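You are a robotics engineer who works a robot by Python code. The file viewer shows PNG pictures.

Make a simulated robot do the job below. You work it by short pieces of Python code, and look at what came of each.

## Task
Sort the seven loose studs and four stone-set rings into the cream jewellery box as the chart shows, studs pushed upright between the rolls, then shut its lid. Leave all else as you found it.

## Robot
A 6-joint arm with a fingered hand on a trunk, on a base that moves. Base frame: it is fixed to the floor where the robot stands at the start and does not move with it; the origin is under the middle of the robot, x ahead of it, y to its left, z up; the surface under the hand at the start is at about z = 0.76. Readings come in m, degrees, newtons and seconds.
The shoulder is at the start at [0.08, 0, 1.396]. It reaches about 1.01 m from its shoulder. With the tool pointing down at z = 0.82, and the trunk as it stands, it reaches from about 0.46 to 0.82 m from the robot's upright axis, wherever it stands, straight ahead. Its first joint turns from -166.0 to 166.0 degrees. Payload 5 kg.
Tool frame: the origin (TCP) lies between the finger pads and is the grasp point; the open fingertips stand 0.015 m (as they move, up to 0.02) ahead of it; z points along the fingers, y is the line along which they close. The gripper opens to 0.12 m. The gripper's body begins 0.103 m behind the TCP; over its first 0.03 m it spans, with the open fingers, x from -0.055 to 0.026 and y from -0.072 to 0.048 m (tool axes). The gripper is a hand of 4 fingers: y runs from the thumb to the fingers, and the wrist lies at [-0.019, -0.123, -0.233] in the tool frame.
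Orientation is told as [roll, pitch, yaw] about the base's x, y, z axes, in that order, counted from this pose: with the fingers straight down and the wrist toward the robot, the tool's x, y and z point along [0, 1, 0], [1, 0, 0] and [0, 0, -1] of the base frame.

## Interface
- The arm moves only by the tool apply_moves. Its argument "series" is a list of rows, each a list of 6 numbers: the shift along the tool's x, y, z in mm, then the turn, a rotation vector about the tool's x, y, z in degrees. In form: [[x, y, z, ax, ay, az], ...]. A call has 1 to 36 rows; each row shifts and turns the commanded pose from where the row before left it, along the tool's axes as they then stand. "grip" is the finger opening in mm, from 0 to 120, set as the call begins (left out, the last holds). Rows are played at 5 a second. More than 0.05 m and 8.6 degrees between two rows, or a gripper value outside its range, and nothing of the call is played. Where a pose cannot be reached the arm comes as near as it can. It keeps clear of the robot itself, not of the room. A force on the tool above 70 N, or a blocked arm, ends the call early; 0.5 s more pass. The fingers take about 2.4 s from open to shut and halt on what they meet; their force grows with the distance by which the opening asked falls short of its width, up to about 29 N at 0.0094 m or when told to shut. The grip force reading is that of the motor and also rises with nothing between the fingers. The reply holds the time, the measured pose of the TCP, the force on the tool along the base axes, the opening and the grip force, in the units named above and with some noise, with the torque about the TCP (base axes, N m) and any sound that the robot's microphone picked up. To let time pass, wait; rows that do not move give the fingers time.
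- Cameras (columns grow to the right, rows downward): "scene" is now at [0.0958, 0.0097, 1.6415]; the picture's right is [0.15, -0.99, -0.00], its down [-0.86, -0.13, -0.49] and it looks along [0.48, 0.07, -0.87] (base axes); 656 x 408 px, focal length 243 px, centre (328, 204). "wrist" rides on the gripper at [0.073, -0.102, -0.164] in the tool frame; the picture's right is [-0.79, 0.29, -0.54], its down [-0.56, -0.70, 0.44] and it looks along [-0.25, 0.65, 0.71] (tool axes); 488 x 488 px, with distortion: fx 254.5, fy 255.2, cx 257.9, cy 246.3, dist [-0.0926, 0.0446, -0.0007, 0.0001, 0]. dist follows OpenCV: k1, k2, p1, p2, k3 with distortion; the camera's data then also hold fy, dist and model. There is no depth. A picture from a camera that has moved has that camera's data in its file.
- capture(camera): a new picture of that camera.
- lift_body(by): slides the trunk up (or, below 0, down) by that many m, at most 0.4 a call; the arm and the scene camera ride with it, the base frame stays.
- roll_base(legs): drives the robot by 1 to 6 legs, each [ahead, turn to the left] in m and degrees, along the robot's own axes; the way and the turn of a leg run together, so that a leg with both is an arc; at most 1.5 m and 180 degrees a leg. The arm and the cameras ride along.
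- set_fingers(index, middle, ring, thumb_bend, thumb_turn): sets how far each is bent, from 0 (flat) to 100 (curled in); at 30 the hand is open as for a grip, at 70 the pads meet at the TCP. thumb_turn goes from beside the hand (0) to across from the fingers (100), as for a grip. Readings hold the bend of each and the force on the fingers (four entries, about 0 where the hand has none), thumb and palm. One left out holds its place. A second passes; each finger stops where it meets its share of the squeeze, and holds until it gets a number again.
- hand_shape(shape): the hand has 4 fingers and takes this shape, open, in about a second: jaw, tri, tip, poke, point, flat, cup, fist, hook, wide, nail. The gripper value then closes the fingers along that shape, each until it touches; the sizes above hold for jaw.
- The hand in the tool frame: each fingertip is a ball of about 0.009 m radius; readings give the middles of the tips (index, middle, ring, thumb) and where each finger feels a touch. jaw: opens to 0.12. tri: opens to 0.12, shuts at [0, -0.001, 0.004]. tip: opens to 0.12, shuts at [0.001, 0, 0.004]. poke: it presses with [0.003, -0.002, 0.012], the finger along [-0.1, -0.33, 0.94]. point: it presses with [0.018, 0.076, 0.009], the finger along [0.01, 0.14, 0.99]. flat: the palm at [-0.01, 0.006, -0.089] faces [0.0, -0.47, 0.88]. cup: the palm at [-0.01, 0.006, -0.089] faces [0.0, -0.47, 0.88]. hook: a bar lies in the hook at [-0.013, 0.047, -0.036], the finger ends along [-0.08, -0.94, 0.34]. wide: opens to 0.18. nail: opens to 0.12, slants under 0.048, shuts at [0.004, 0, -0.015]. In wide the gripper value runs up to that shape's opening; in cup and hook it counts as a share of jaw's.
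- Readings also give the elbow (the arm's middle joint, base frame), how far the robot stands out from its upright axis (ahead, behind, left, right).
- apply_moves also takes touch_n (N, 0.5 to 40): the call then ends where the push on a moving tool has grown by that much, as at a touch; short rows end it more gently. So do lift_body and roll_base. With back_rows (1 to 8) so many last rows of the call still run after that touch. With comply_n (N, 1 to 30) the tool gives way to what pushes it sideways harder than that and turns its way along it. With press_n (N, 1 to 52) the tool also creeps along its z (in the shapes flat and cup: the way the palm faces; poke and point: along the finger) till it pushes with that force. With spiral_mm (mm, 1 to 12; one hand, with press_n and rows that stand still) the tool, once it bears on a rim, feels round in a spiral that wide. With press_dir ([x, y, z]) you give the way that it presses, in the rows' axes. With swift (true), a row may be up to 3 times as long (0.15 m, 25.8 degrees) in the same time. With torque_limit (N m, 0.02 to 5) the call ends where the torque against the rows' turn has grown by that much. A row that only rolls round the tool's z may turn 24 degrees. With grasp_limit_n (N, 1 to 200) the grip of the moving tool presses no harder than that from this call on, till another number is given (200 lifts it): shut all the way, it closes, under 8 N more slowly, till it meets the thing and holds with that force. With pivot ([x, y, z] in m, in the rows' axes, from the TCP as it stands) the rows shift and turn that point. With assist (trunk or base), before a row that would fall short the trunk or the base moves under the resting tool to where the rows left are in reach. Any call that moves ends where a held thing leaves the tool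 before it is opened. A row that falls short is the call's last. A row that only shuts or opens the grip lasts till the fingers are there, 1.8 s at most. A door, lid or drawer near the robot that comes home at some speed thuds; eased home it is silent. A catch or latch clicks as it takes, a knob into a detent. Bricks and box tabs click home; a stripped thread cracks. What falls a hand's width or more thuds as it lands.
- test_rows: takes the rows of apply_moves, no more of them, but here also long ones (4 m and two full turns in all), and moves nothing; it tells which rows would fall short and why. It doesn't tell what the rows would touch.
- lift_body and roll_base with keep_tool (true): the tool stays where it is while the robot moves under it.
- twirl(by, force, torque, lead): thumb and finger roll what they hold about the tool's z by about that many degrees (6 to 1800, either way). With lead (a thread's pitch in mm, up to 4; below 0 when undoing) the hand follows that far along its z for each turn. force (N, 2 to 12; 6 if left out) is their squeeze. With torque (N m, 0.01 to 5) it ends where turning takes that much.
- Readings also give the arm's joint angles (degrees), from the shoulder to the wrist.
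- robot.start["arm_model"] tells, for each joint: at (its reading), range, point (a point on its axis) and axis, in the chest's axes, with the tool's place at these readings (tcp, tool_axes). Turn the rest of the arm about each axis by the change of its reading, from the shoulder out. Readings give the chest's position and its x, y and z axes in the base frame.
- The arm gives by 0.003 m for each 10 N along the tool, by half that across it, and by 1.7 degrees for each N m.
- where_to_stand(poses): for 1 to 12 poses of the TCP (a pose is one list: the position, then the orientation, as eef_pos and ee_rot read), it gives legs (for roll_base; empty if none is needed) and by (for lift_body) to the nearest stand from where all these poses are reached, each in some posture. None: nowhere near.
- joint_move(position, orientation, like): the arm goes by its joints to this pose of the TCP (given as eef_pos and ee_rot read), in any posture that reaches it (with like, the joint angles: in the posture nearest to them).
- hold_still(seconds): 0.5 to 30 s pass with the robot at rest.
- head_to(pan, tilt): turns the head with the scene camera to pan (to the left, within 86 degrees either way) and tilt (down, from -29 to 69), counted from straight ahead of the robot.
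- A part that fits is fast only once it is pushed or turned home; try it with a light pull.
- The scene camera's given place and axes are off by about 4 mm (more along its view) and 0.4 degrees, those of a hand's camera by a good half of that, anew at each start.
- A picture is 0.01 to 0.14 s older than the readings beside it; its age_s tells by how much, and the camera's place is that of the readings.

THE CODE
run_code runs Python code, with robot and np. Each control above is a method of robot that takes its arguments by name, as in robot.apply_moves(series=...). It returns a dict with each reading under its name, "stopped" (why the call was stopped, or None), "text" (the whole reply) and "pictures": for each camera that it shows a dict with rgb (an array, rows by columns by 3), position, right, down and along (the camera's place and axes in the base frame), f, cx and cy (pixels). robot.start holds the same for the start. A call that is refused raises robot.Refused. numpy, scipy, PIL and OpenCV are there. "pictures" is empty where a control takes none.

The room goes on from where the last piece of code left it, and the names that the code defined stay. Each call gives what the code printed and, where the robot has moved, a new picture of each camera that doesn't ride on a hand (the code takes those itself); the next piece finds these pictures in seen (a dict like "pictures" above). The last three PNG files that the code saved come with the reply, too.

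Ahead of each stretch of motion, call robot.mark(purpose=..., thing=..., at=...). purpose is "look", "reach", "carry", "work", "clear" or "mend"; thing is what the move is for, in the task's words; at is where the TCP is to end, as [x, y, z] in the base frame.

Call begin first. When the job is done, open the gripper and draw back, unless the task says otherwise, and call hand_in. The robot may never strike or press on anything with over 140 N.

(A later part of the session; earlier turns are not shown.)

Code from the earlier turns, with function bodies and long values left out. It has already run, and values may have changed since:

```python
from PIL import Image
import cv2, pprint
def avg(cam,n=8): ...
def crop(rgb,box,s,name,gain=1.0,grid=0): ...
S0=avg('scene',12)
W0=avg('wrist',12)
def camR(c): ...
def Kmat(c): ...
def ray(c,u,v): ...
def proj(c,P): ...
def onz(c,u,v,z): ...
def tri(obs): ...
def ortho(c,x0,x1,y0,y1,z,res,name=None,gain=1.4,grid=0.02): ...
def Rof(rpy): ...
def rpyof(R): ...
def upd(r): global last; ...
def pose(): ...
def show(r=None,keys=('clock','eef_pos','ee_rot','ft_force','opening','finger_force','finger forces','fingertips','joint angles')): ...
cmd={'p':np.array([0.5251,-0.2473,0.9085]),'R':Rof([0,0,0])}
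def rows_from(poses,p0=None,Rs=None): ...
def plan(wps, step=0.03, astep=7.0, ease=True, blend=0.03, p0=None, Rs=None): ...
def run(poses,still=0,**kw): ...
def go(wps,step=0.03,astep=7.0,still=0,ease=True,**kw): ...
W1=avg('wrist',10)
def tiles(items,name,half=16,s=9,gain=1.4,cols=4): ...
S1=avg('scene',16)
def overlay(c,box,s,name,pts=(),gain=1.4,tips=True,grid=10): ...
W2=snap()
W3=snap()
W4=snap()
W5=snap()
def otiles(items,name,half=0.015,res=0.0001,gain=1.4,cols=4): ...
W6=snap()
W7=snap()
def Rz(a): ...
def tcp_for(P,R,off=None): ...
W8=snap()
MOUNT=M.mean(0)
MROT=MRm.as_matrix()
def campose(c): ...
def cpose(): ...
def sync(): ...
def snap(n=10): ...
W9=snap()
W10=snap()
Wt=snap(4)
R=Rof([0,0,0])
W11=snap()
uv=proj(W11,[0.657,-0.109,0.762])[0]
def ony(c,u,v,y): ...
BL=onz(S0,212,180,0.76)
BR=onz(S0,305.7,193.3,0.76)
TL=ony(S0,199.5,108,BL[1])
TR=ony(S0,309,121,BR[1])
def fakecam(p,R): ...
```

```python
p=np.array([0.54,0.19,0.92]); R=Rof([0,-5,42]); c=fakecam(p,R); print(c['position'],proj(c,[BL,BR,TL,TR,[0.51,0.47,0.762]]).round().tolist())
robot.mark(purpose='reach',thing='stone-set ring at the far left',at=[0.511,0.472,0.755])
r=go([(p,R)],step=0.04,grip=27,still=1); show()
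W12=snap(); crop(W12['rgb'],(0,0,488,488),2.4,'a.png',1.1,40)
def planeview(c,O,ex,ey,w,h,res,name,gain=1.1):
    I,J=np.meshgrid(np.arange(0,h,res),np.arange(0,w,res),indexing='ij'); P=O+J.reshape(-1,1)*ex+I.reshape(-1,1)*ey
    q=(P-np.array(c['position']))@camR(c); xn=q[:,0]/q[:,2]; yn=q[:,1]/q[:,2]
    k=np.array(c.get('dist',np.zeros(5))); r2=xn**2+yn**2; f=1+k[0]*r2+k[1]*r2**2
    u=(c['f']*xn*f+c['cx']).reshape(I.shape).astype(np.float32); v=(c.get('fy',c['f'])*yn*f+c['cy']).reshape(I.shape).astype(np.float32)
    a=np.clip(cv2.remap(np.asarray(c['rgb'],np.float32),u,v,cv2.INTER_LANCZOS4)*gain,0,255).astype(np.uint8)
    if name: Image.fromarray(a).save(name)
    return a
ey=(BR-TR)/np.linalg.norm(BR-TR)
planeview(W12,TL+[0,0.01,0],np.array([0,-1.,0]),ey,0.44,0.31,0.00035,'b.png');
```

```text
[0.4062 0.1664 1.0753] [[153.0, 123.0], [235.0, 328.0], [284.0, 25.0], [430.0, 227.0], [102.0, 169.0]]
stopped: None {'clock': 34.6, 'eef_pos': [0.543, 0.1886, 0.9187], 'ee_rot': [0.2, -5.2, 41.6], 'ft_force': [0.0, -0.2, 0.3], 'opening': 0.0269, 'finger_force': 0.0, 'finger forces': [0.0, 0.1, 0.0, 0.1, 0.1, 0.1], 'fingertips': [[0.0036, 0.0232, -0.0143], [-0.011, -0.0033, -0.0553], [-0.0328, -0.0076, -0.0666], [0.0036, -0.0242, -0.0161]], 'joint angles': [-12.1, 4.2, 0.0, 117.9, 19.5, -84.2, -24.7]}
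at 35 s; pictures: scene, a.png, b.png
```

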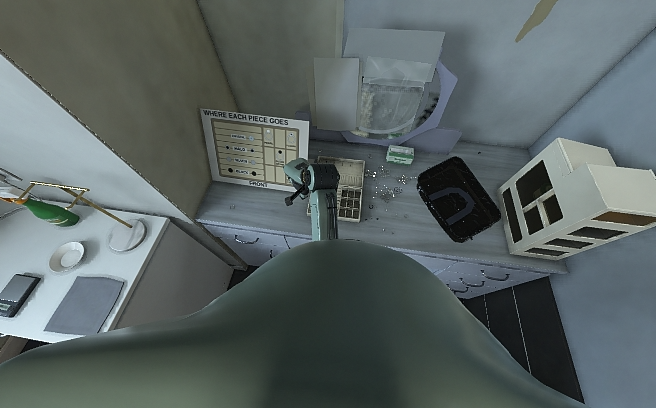

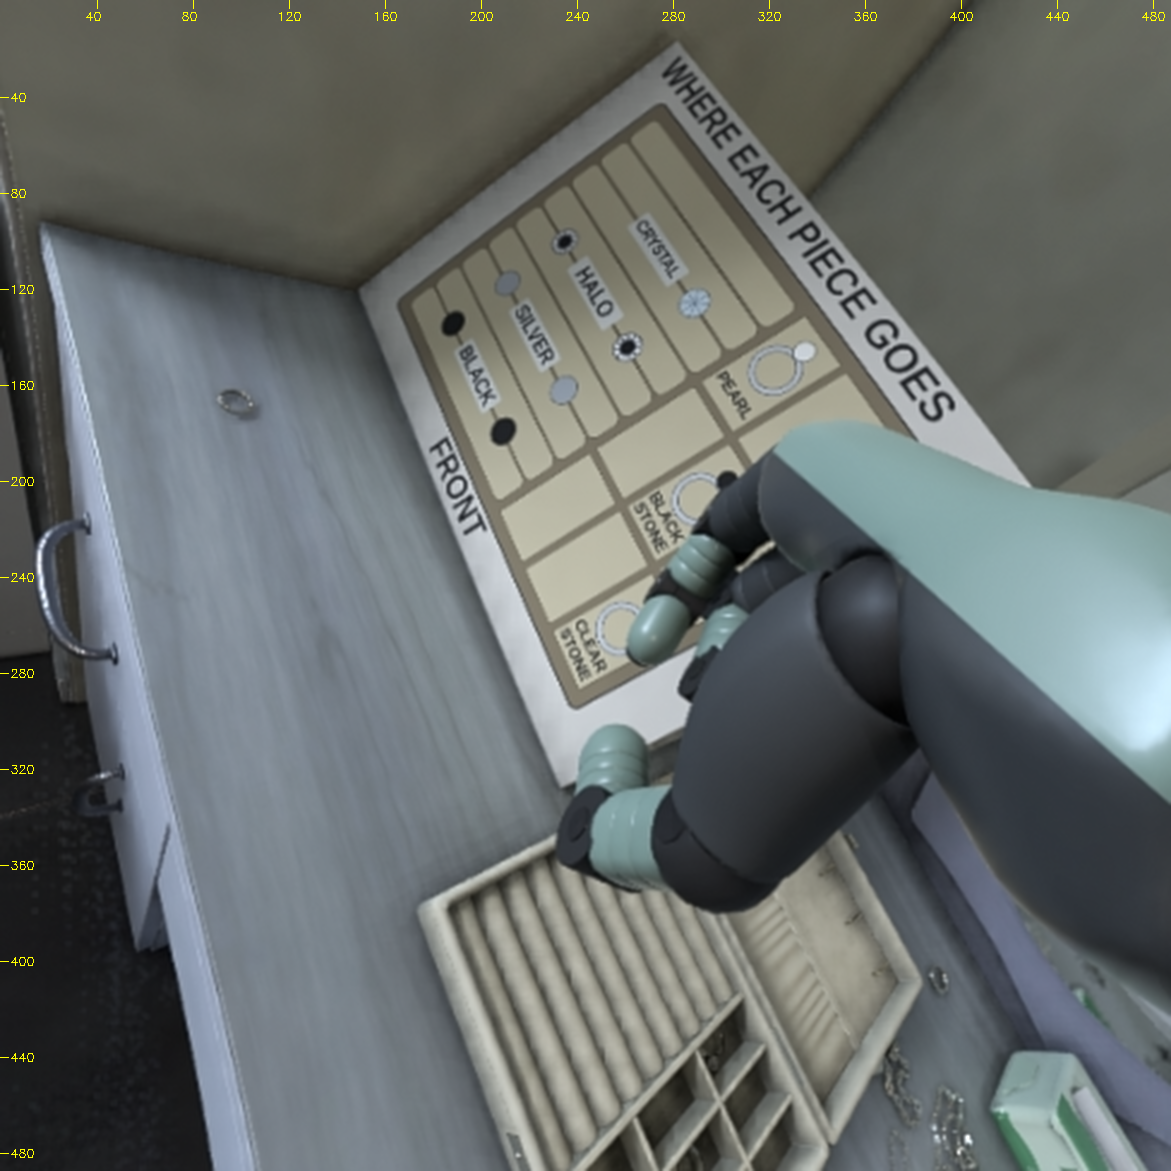

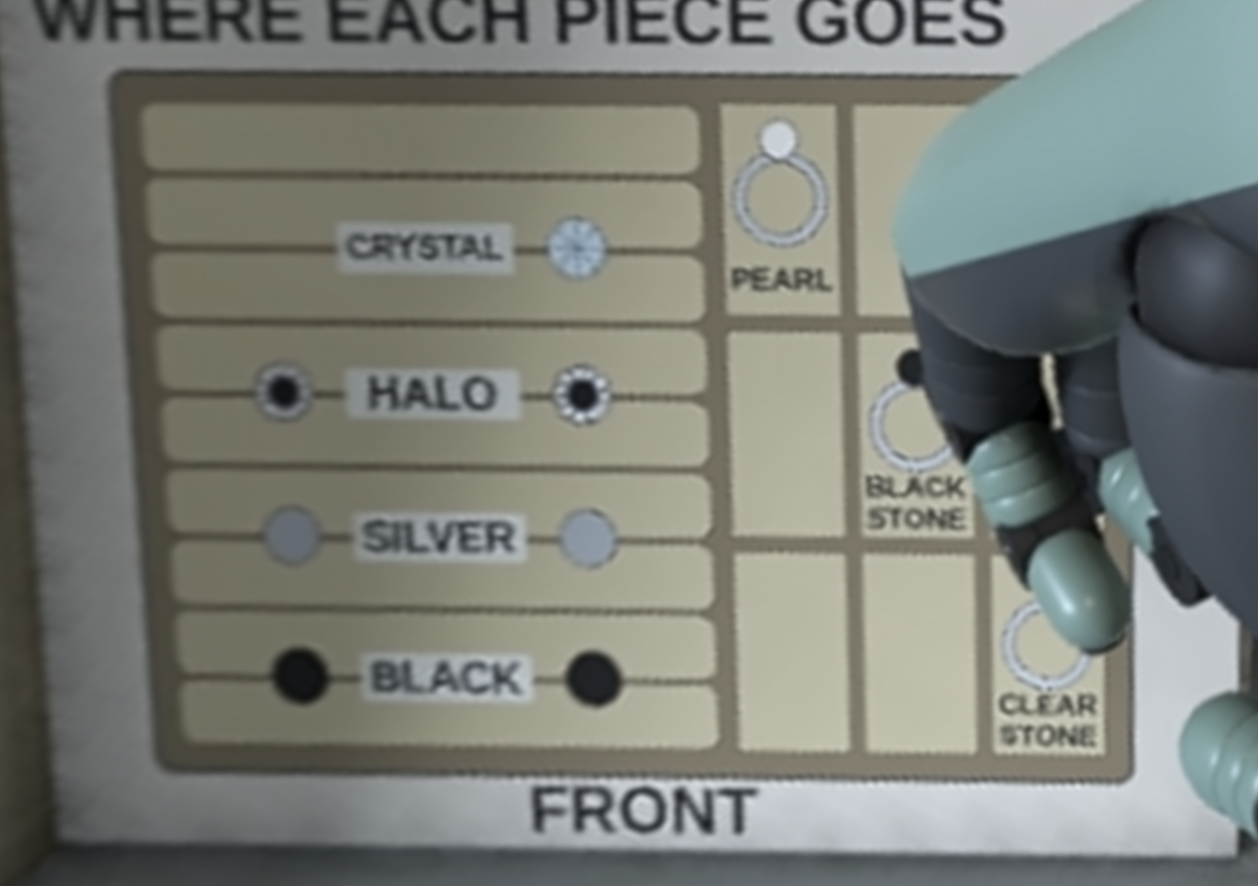

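```python
print(onz(W12,98.5,167.5,0.762))
R=Rof([0,0,35])
r=go([([0.515,0.42,0.84],R),([0.511,0.468,0.79],R)],step=0.04,still=2); show()
W13=snap(); crop(W13['rgb'],(0,0,488,488),2.4,'a.png',1.3,40); print(W13['tp'],rpyof(W13['tR']))
otiles([(c,0.511,0.473,0.7625,k) for k,c in {'W12':W12,'W13':W13}.items()],'b.png',half=0.025,cols=2)
```

```text
[0.5104 0.4727 0.762 ]
stopped: None {'clock': 37.3, 'eef_pos': [0.515, 0.4688, 0.7919], 'ee_rot': [0.0, -0.2, 34.7], 'ft_force': [0.1, 0.4, -0.3], 'opening': 0.0269, 'finger_force': 0.0, 'finger forces': [0.0, 0.0, 0.1, 0.1, 0.1, 0.0], 'fingertips': [[0.0036, 0.0232, -0.0143], [-0.011, -0.0033, -0.0553], [-0.0328, -0.0076, -0.0666], [0.0036, -0.0242, -0.0161]], 'joint angles': [-47.9, 19.4, 0.0, 77.1, -9.1, -60.4, 15.2]}
[0.5141 0.4675 0.7921] [ 0.0425 -0.1682 34.6955]
at 37 s; pictures: scene, a.png, b.png
```

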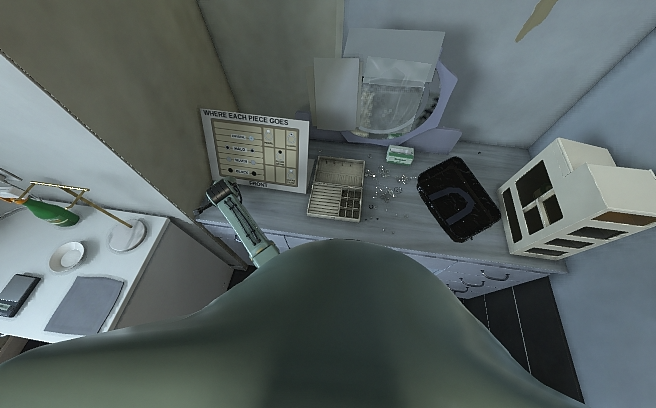

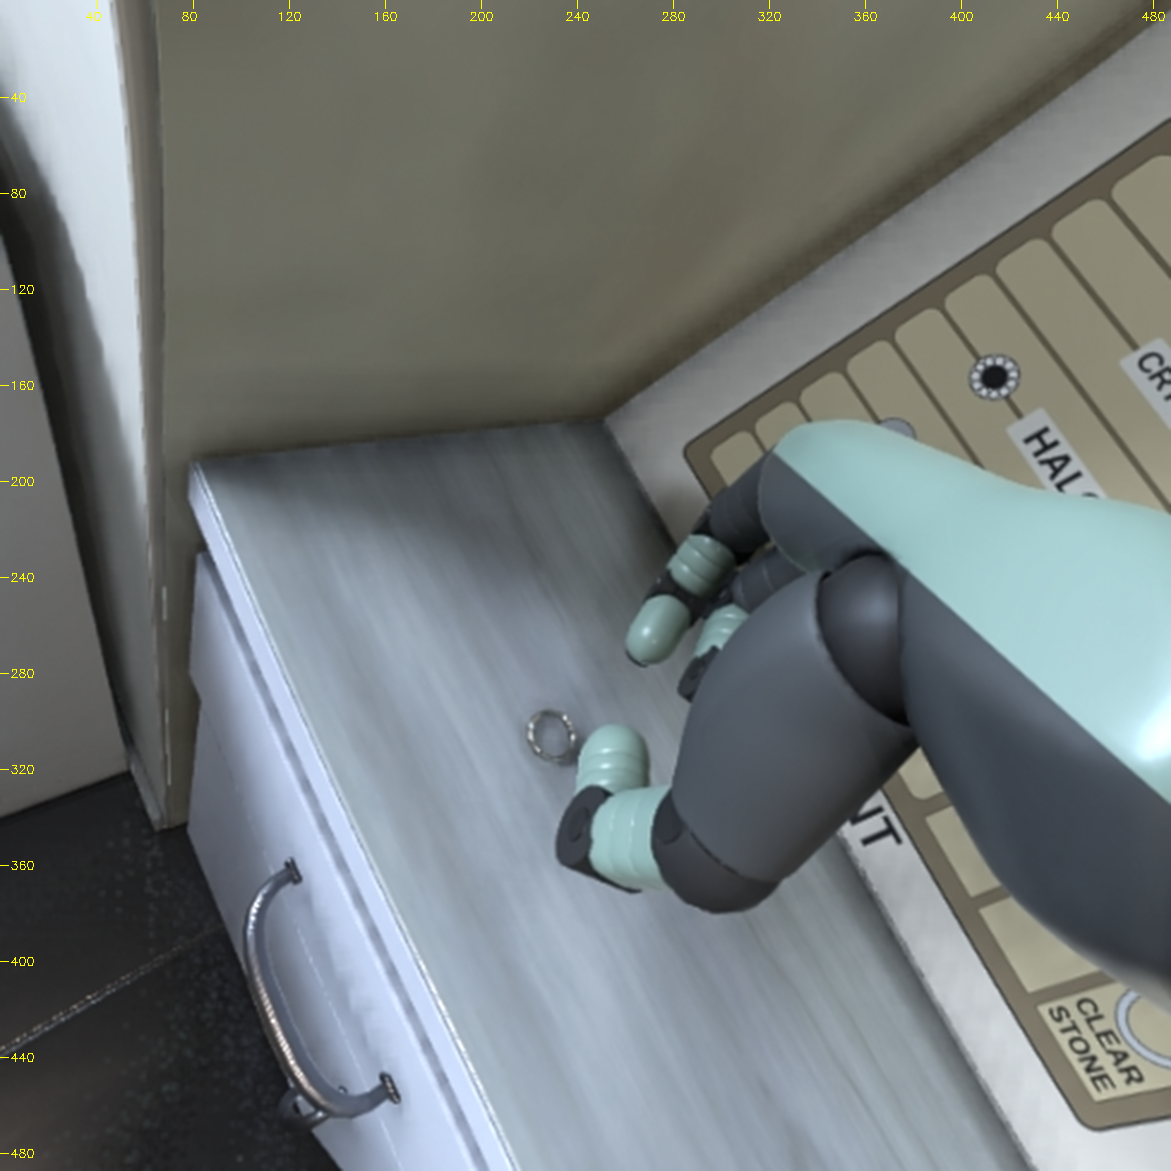

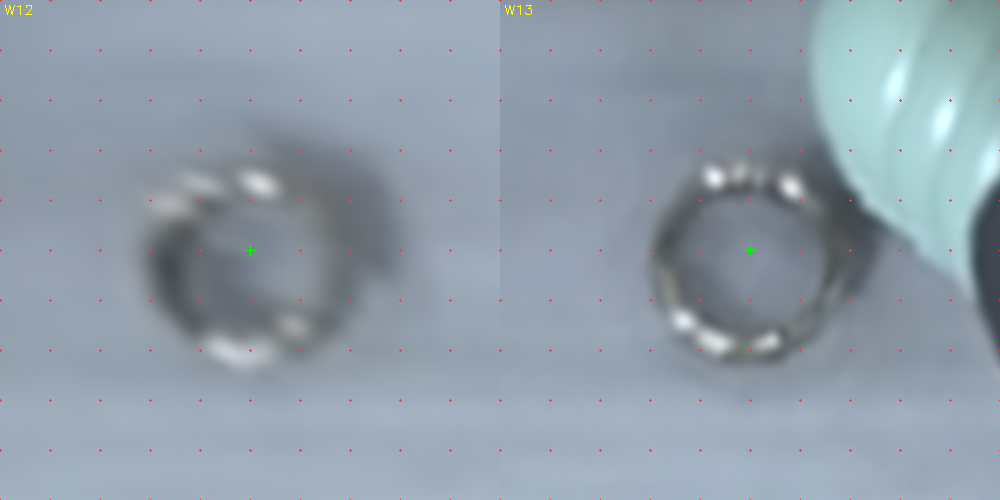

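```python
S3=avg('scene',20)
crop(S3['rgb'],(295,135,445,245),8,'a.png',1.5,10)
crop(W2['rgb'],(110,35,320,185),6,'b.png',1.5,20)
crop(W1['rgb'],(110,55,310,205),6,'c.png',1.5,20)
```

```text
at 37 s; pictures: a.png, b.png, c.png
```

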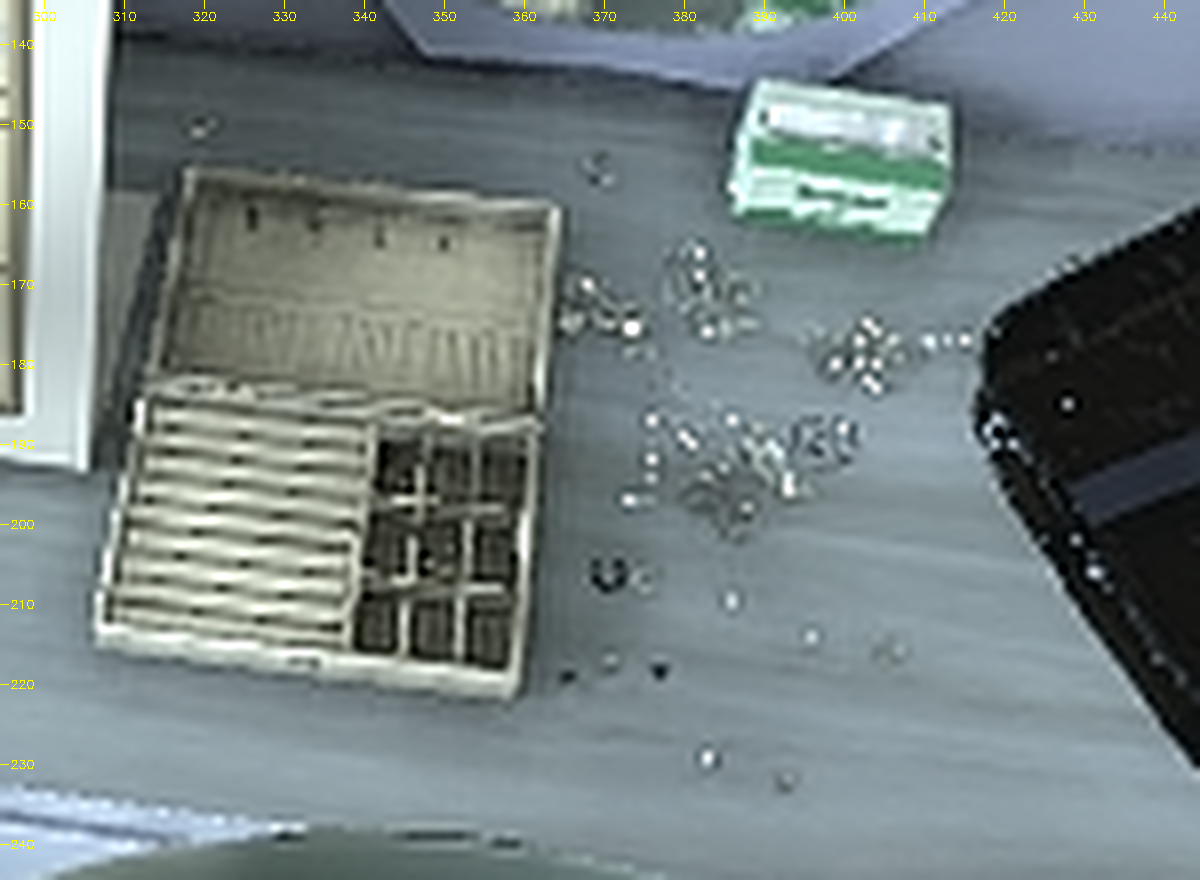

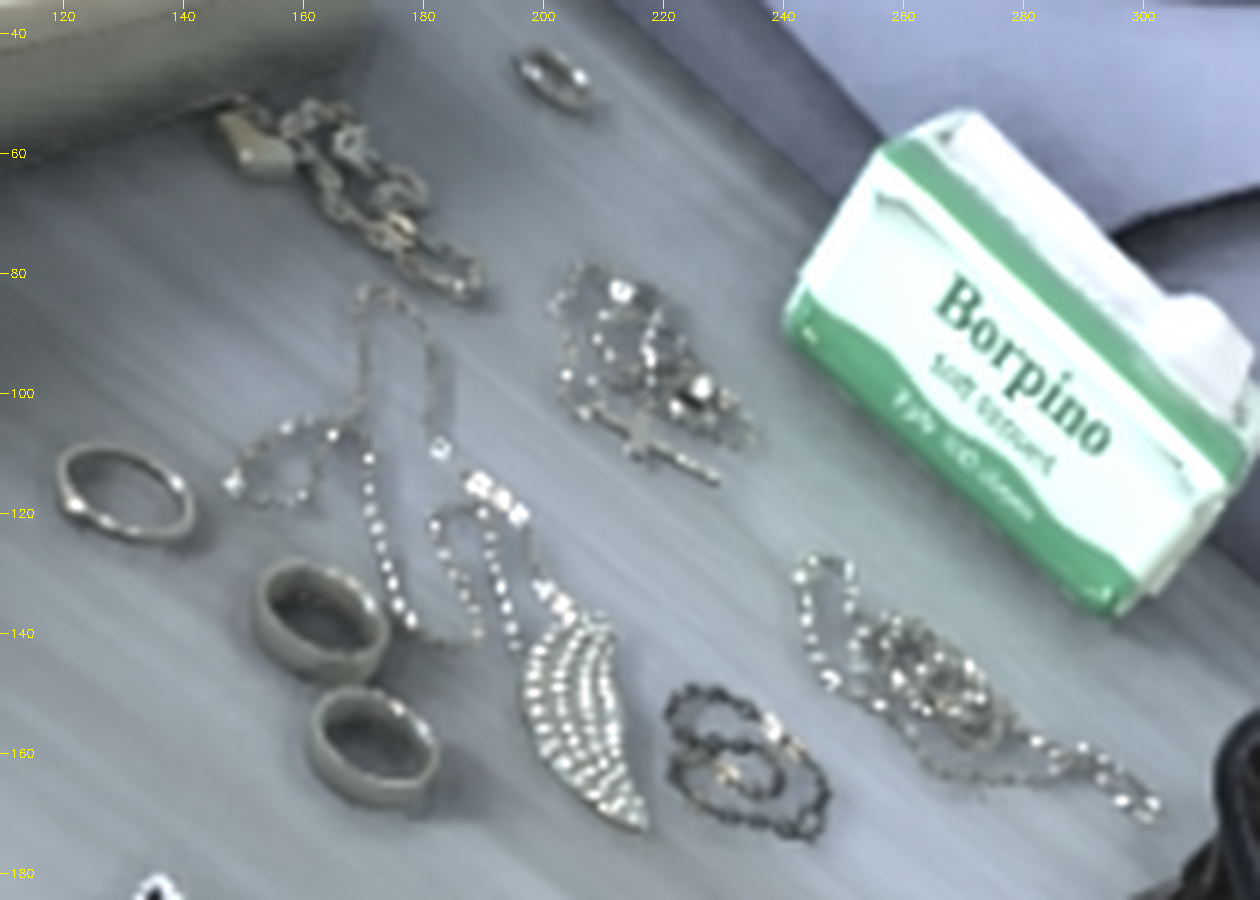

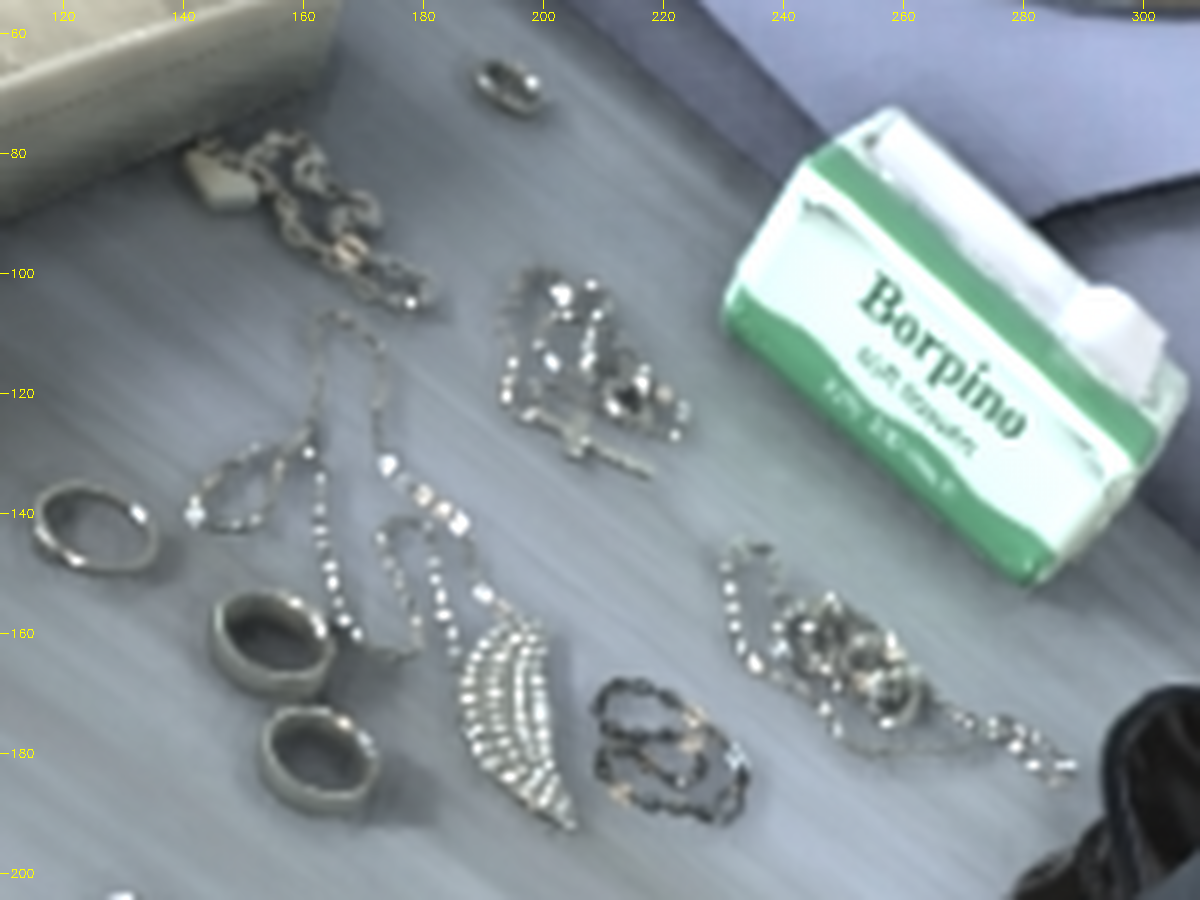

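```python
crop(S3['rgb'],(0,160,200,350),6,'a.png',1.1,20)
crop(S3['rgb'],(400,130,600,290),6,'b.png',1.5,20)
tiles([(c,*proj(c,[0.872,0.167,0.762])[0],k) for k,c in {'W0':W0,'W5':W5,'W6':W6,'W7':W7,'W10':W10,'W11':W11}.items()]+[(c,*proj(c,[0.862,-0.07,0.762])[0],k) for k,c in {'W0':W0,'W1':W1,'W2':W2,'W8':W8,'W9':W9,'W12':W12}.items()],'c.png',half=12,s=12,gain=2)
```

```text
at 37 s; pictures: a.png, b.png, c.png
```

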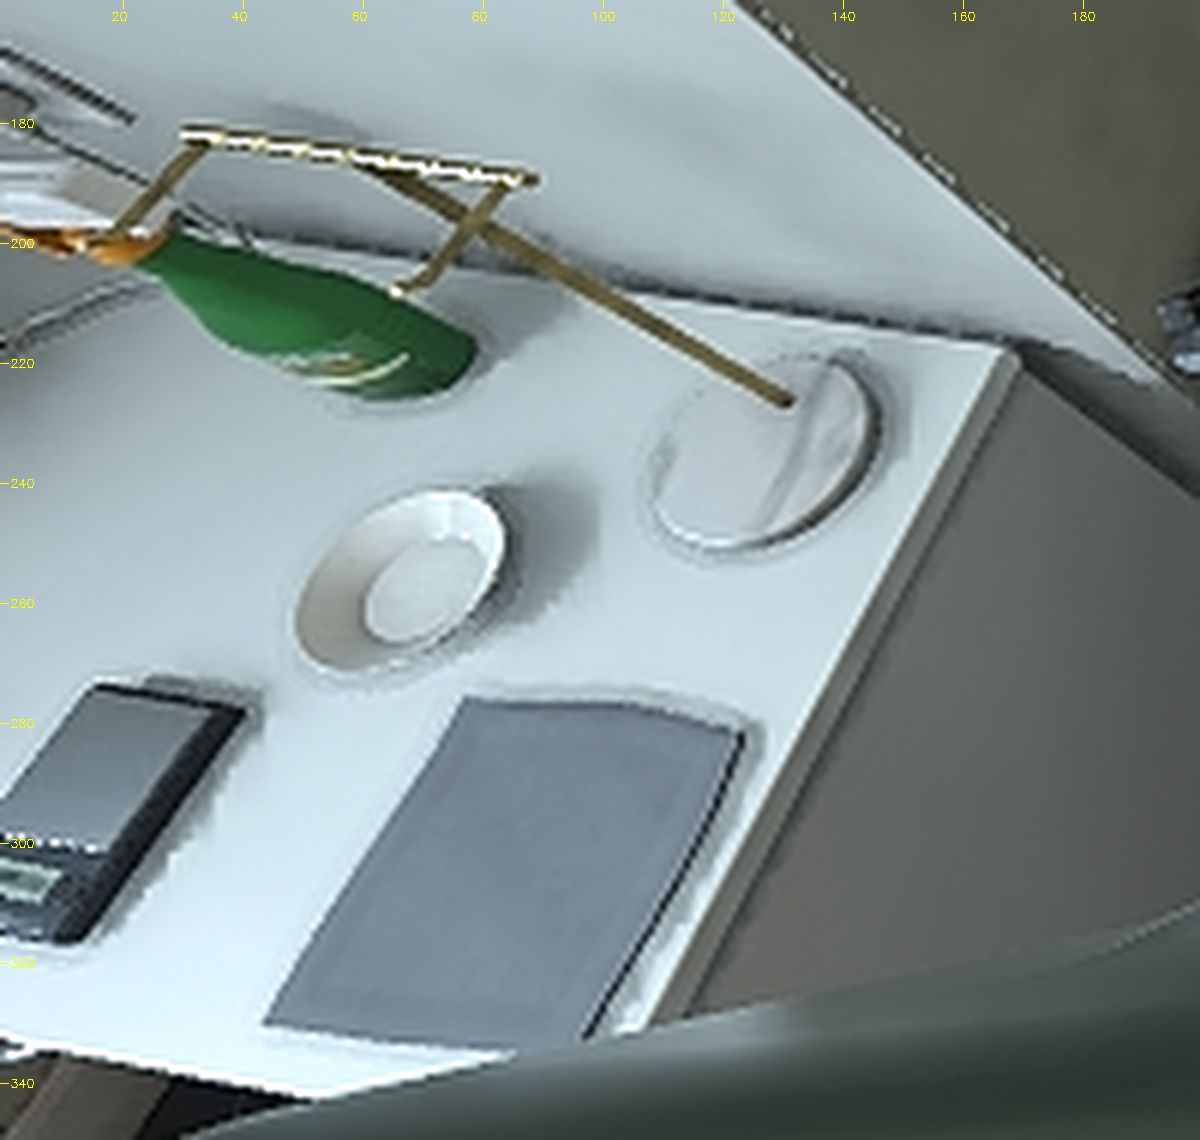

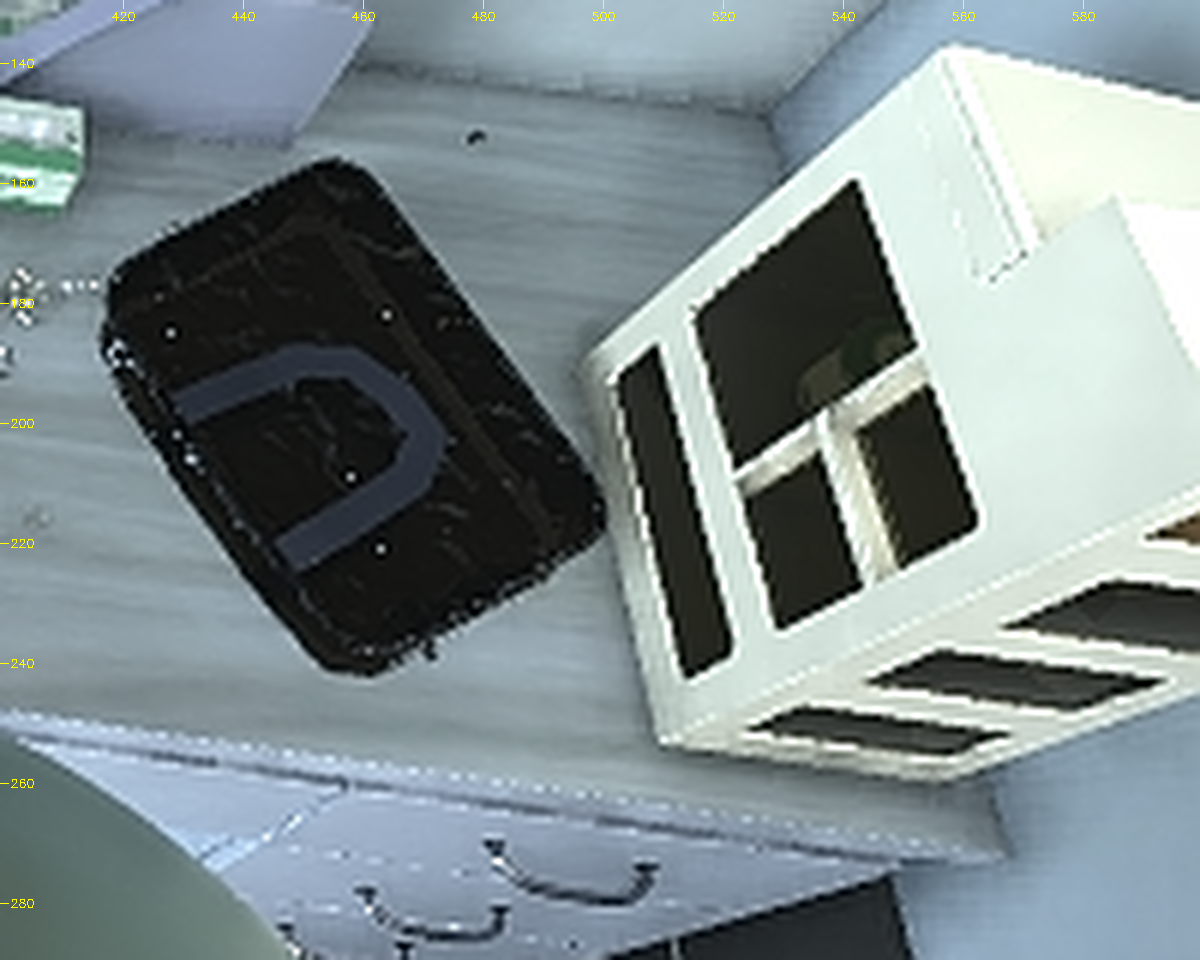

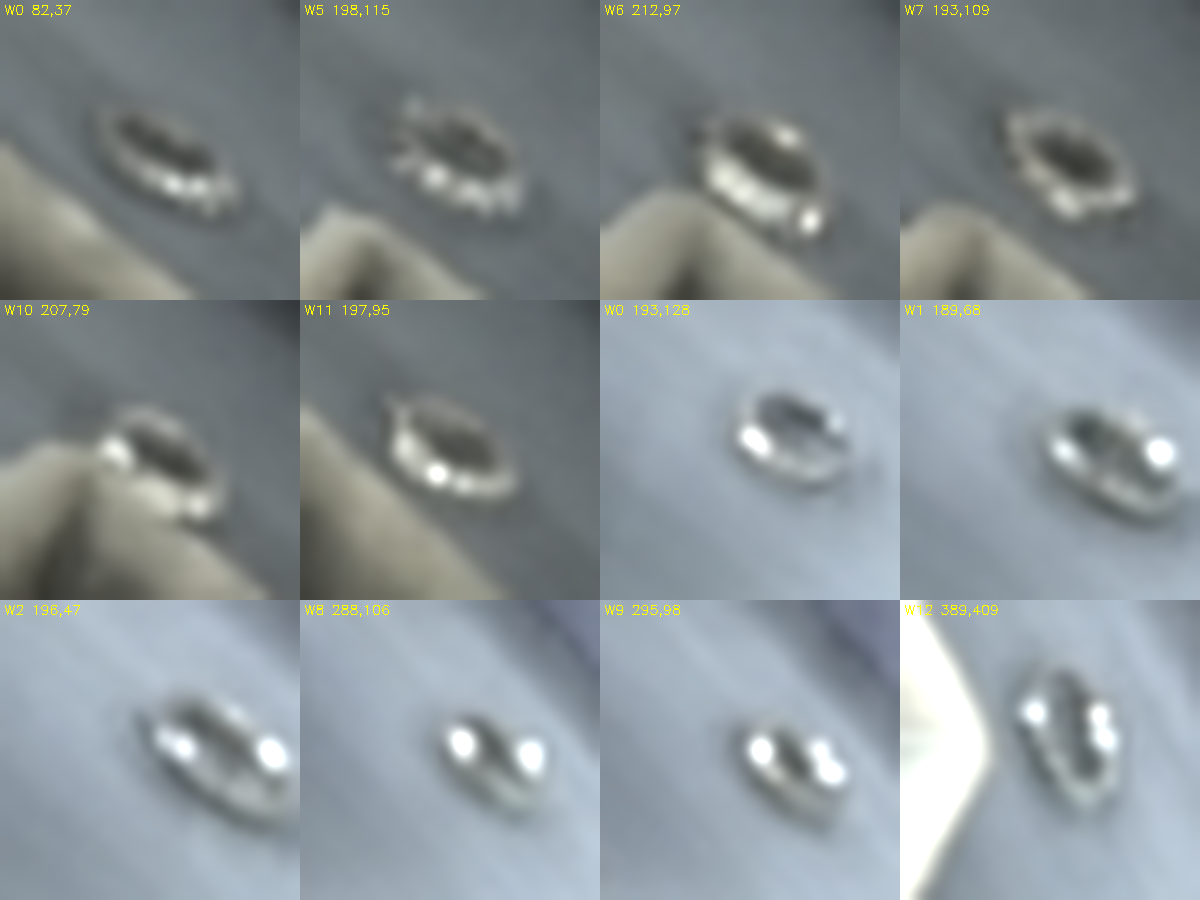

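```python
HAND=np.array([(228,360),(238,305),(258,298),(258,260),(283,222),(323,172),(365,172),(430,202),(488,210),(488,428),(410,383),(380,315),(320,381),(260,380)],np.float32)
def vis(c,P):
    uv=proj(c,P)[0]; q=(np.array(P)-c['position'])@camR(c)
    return q[2]>0 and 15<uv[0]<473 and 15<uv[1]<473 and cv2.pointPolygonTest(HAND,(float(uv[0]),float(uv[1])),True)<-6
pts=[[0.765,0.255,0.975],[0.725,0.235,0.915],[0.725,0.28,0.915],[0.67,0.255,0.83]]
for y in (0.10,0.05,0.0):
  for z in (0.88,0.92):
    for yaw in (10,20,30):
        c=fakecam(np.array([0.58,y,z]),Rof([0,0,yaw])); print(y,z,yaw,[vis(c,P) for P in pts],proj(c,pts).round().tolist())
```

```text
0.1 0.88 10 [True, True, True, True] [[271.0, 30.0], [237.0, 102.0], [205.0, 71.0], [164.0, 163.0]]
0.1 0.88 20 [True, True, True, True] [[303.0, 55.0], [264.0, 116.0], [239.0, 86.0], [190.0, 166.0]]
0.1 0.88 30 [True, True, True, True] [[332.0, 79.0], [289.0, 132.0], [268.0, 103.0], [213.0, 171.0]]
0.1 0.92 10 [True, True, True, True] [[250.0, 67.0], [220.0, 131.0], [191.0, 103.0], [155.0, 185.0]]
0.1 0.92 20 [True, True, True, True] [[281.0, 87.0], [246.0, 142.0], [223.0, 115.0], [179.0, 186.0]]
0.1 0.92 30 [True, True, True, True] [[308.0, 107.0], [269.0, 155.0], [251.0, 128.0], [201.0, 190.0]]
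0.05 0.88 10 [np.False_, True, True, True] [[234.0, -11.0], [202.0, 67.0], [168.0, 35.0], [130.0, 132.0]]
0.05 0.88 20 [True, True, True, True] [[273.0, 19.0], [236.0, 83.0], [210.0, 54.0], [164.0, 134.0]]
0.05 0.88 30 [True, True, True, True] [[307.0, 47.0], [266.0, 100.0], [246.0, 73.0], [194.0, 141.0]]
0.05 0.92 10 [True, True, True, True] [[216.0, 33.0], [188.0, 100.0], [158.0, 72.0], [124.0, 157.0]]
0.05 0.92 20 [True, True, True, True] [[253.0, 55.0], [220.0, 112.0], [197.0, 85.0], [155.0, 157.0]]
0.05 0.92 30 [True, True, True, True] [[286.0, 78.0], [248.0, 126.0], [230.0, 100.0], [183.0, 162.0]]
0.0 0.88 10 [np.False_, True, np.False_, True] [[193.0, -59.0], [165.0, 31.0], [128.0, -7.0], [95.0, 99.0]]
0.0 0.88 20 [np.False_, True, True, True] [[243.0, -17.0], [207.0, 50.0], [182.0, 21.0], [138.0, 104.0]]
0.0 0.88 30 [True, True, True, True] [[283.0, 17.0], [244.0, 70.0], [225.0, 44.0], [175.0, 112.0]]
0.0 0.92 10 [np.False_, True, True, True] [[181.0, -4.0], [155.0, 68.0], [123.0, 38.0], [92.0, 128.0]]
0.0 0.92 20 [True, True, True, True] [[226.0, 24.0], [194.0, 82.0], [171.0, 55.0], [132.0, 129.0]]
0.0 0.92 30 [True, True, True, True] [[264.0, 50.0], [229.0, 97.0], [211.0, 73.0], [166.0, 135.0]]
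at 37 s; pictures: none, as the robot has not moved
```

```python
robot.mark(purpose='reach',thing='clear stone ring',at=[0.657,-0.111,0.755])
r=go([([0.52,0.40,0.85],Rof([0,0,33])),([0.55,0.22,0.89],Rof([0,0,25])),([0.58,0.10,0.885],Rof([0,0,20]))],step=0.04,still=1); show()
W14=snap(); crop(W14['rgb'],(0,0,488,488),2.4,'a.png',1.1,40)
planeview(W14,TL+[0,-0.2,0],np.array([0,-1.,0]),ey,0.24,0.31,0.0003,'b.png');
```

```text
stopped: None {'clock': 40.1, 'eef_pos': [0.5824, 0.0994, 0.8857], 'ee_rot': [0.5, 0.1, 19.8], 'ft_force': [-0.7, -0.2, -0.4], 'opening': 0.0269, 'finger_force': 0.0, 'finger forces': [0.0, 0.0, 0.1, 0.1, 0.1, 0.0], 'fingertips': [[0.0036, 0.0232, -0.0143], [-0.011, -0.0033, -0.0553], [-0.0328, -0.0076, -0.0666], [0.0036, -0.0242, -0.0161]], 'joint angles': [-5.5, 5.3, 0.0, 112.4, 9.1, -81.8, -12.6]}
at 40 s; pictures: scene, a.png, b.png
```

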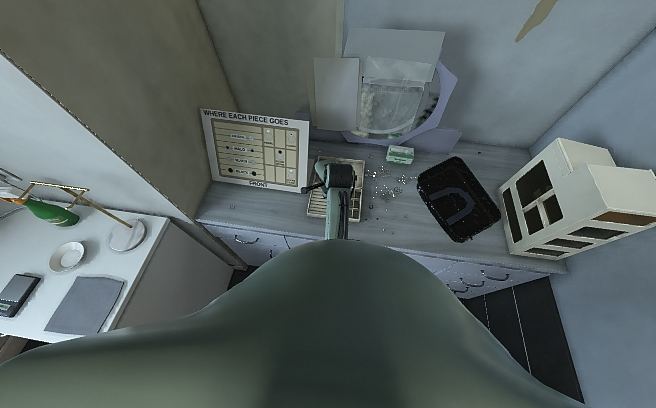

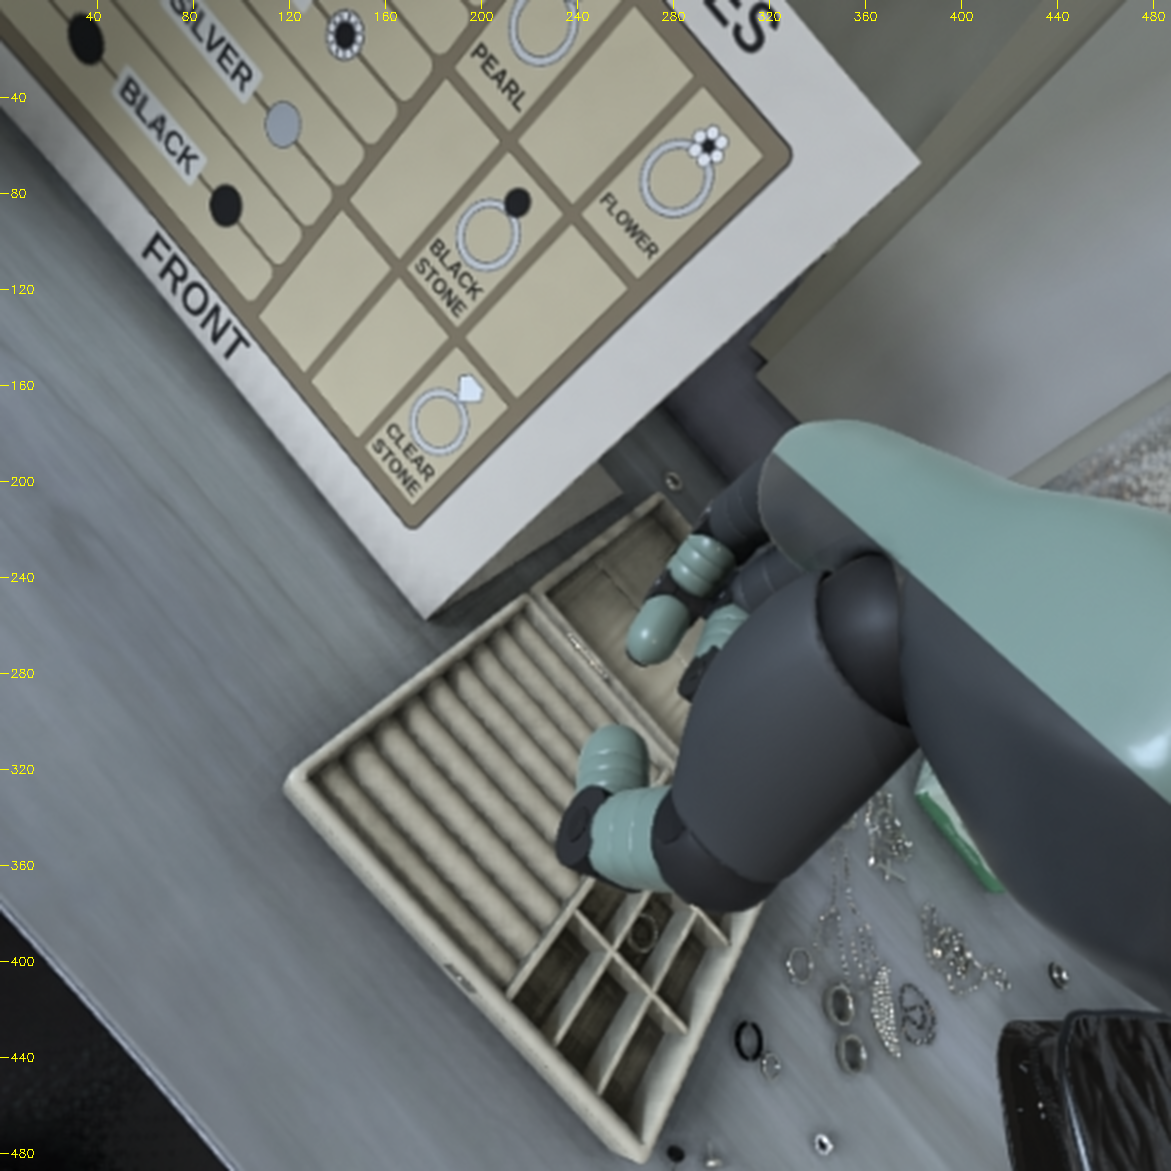

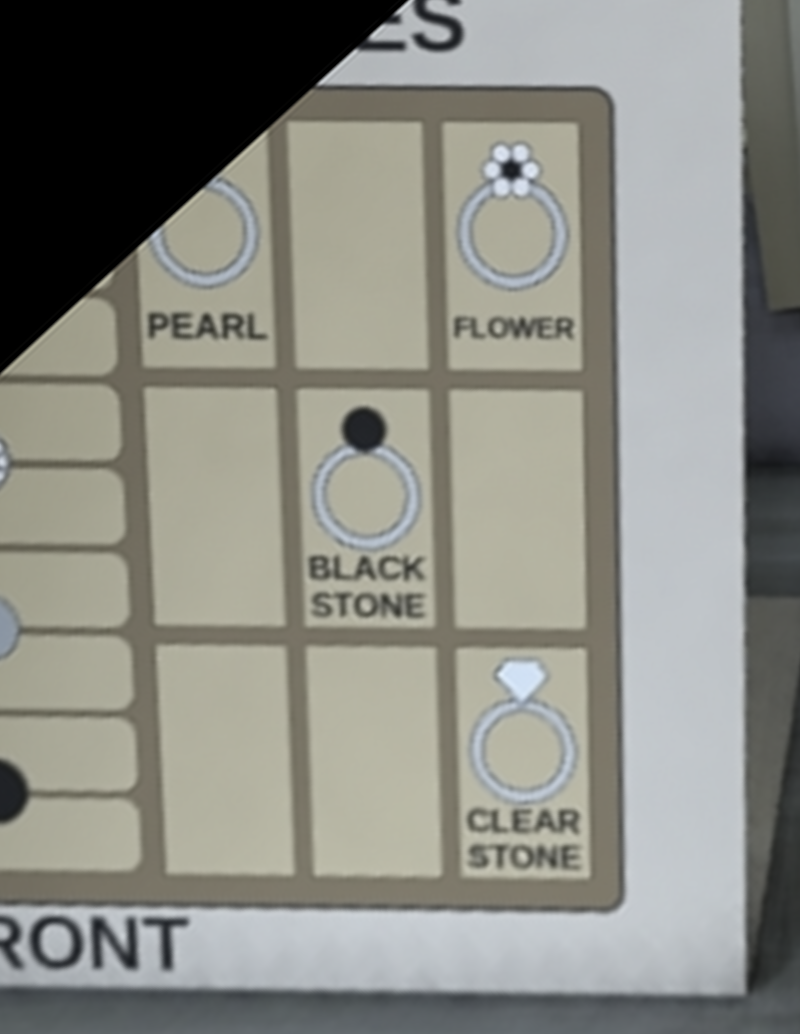

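```python
P=onz(W14,441,406,0.763); print(P,proj(S3,P))
crop(W14['rgb'],(300,320,488,488),6,'a.png',1.6,20)
tiles([(W14,441,406,'x'),(W14,333,402,'r1'),(W14,280,200,'back'),(W14,343,477,'halo?')],'b.png',half=12,s=12,gain=1.8)
```

```text
[ 0.838  -0.3401  0.763 ] [[428.588  167.4968]]
at 40 s; pictures: a.png, b.png
```

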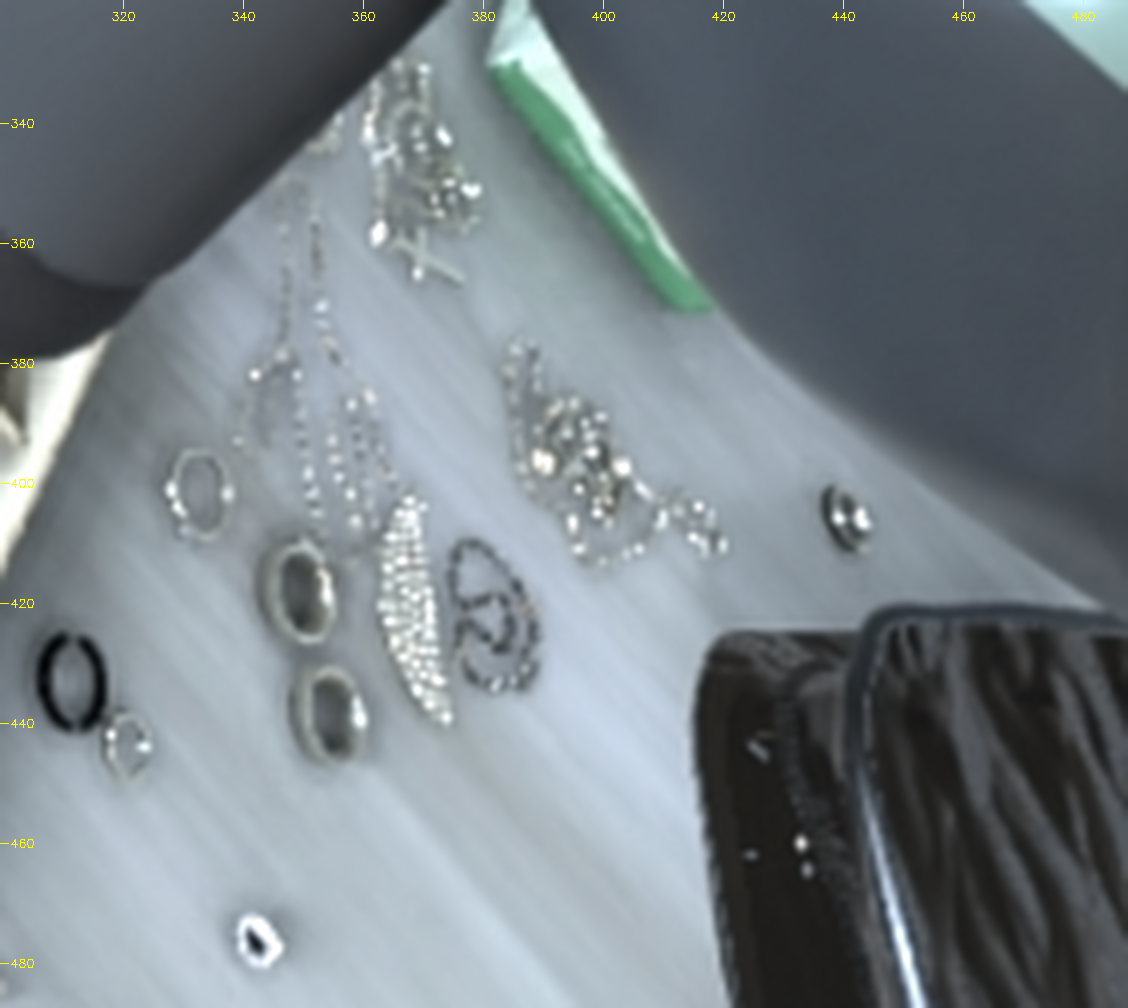

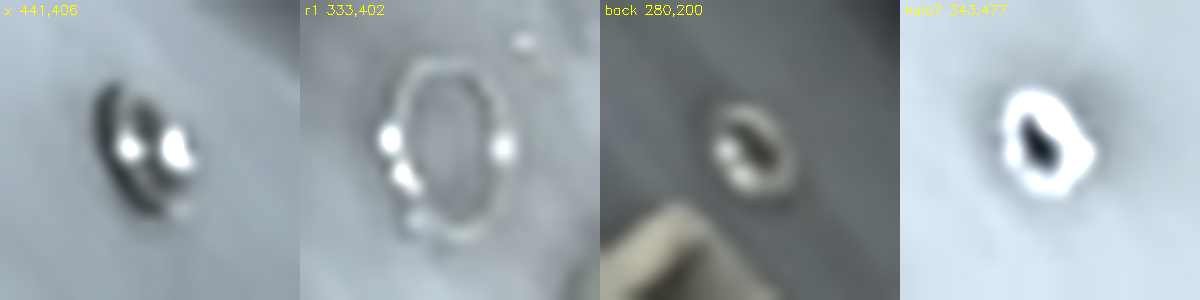

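```python
sync(); R=Rof([0,0,38]); g=tcp_for([0.657,-0.1095,0.7612],R); print(g)
robot.mark(purpose='reach',thing='clear stone ring',at=list(g))
r=go([(g+[-0.005,0.02,0.085],R),(g+[0,0,0.03],R)],step=0.035,grip=25,still=3); show()
W15=snap(); crop(W15['rgb'],(0,0,488,488),2.4,'a.png',1.4,40); print(W15['tp'],rpyof(W15['tR']))
otiles([(c,0.657,-0.1095,0.7625,k) for k,c in {'W3':W3,'W14':W14,'W15':W15}.items()],'b.png',half=0.02,cols=3,gain=1.7)
```

```text
[ 0.6575 -0.111   0.7542]
stopped: None {'clock': 42.8, 'eef_pos': [0.6578, -0.1116, 0.7844], 'ee_rot': [-0.2, -0.2, 37.7], 'ft_force': [-0.8, 0.2, 0.7], 'opening': 0.0262, 'finger_force': 0.0, 'finger forces': [0.0, 0.1, 0.0, 0.1, 0.0, 0.0], 'fingertips': [[0.003, 0.0221, -0.0143], [-0.011, -0.0033, -0.0553], [-0.0328, -0.0076, -0.0666], [0.0024, -0.0229, -0.0159]], 'joint angles': [22.5, 22.1, 0.0, 71.7, 32.8, -75.6, -63.4]}
[ 0.6568 -0.1128  0.7849] [-0.3542 -0.243  37.6963]
at 43 s; pictures: scene, a.png, b.png
```

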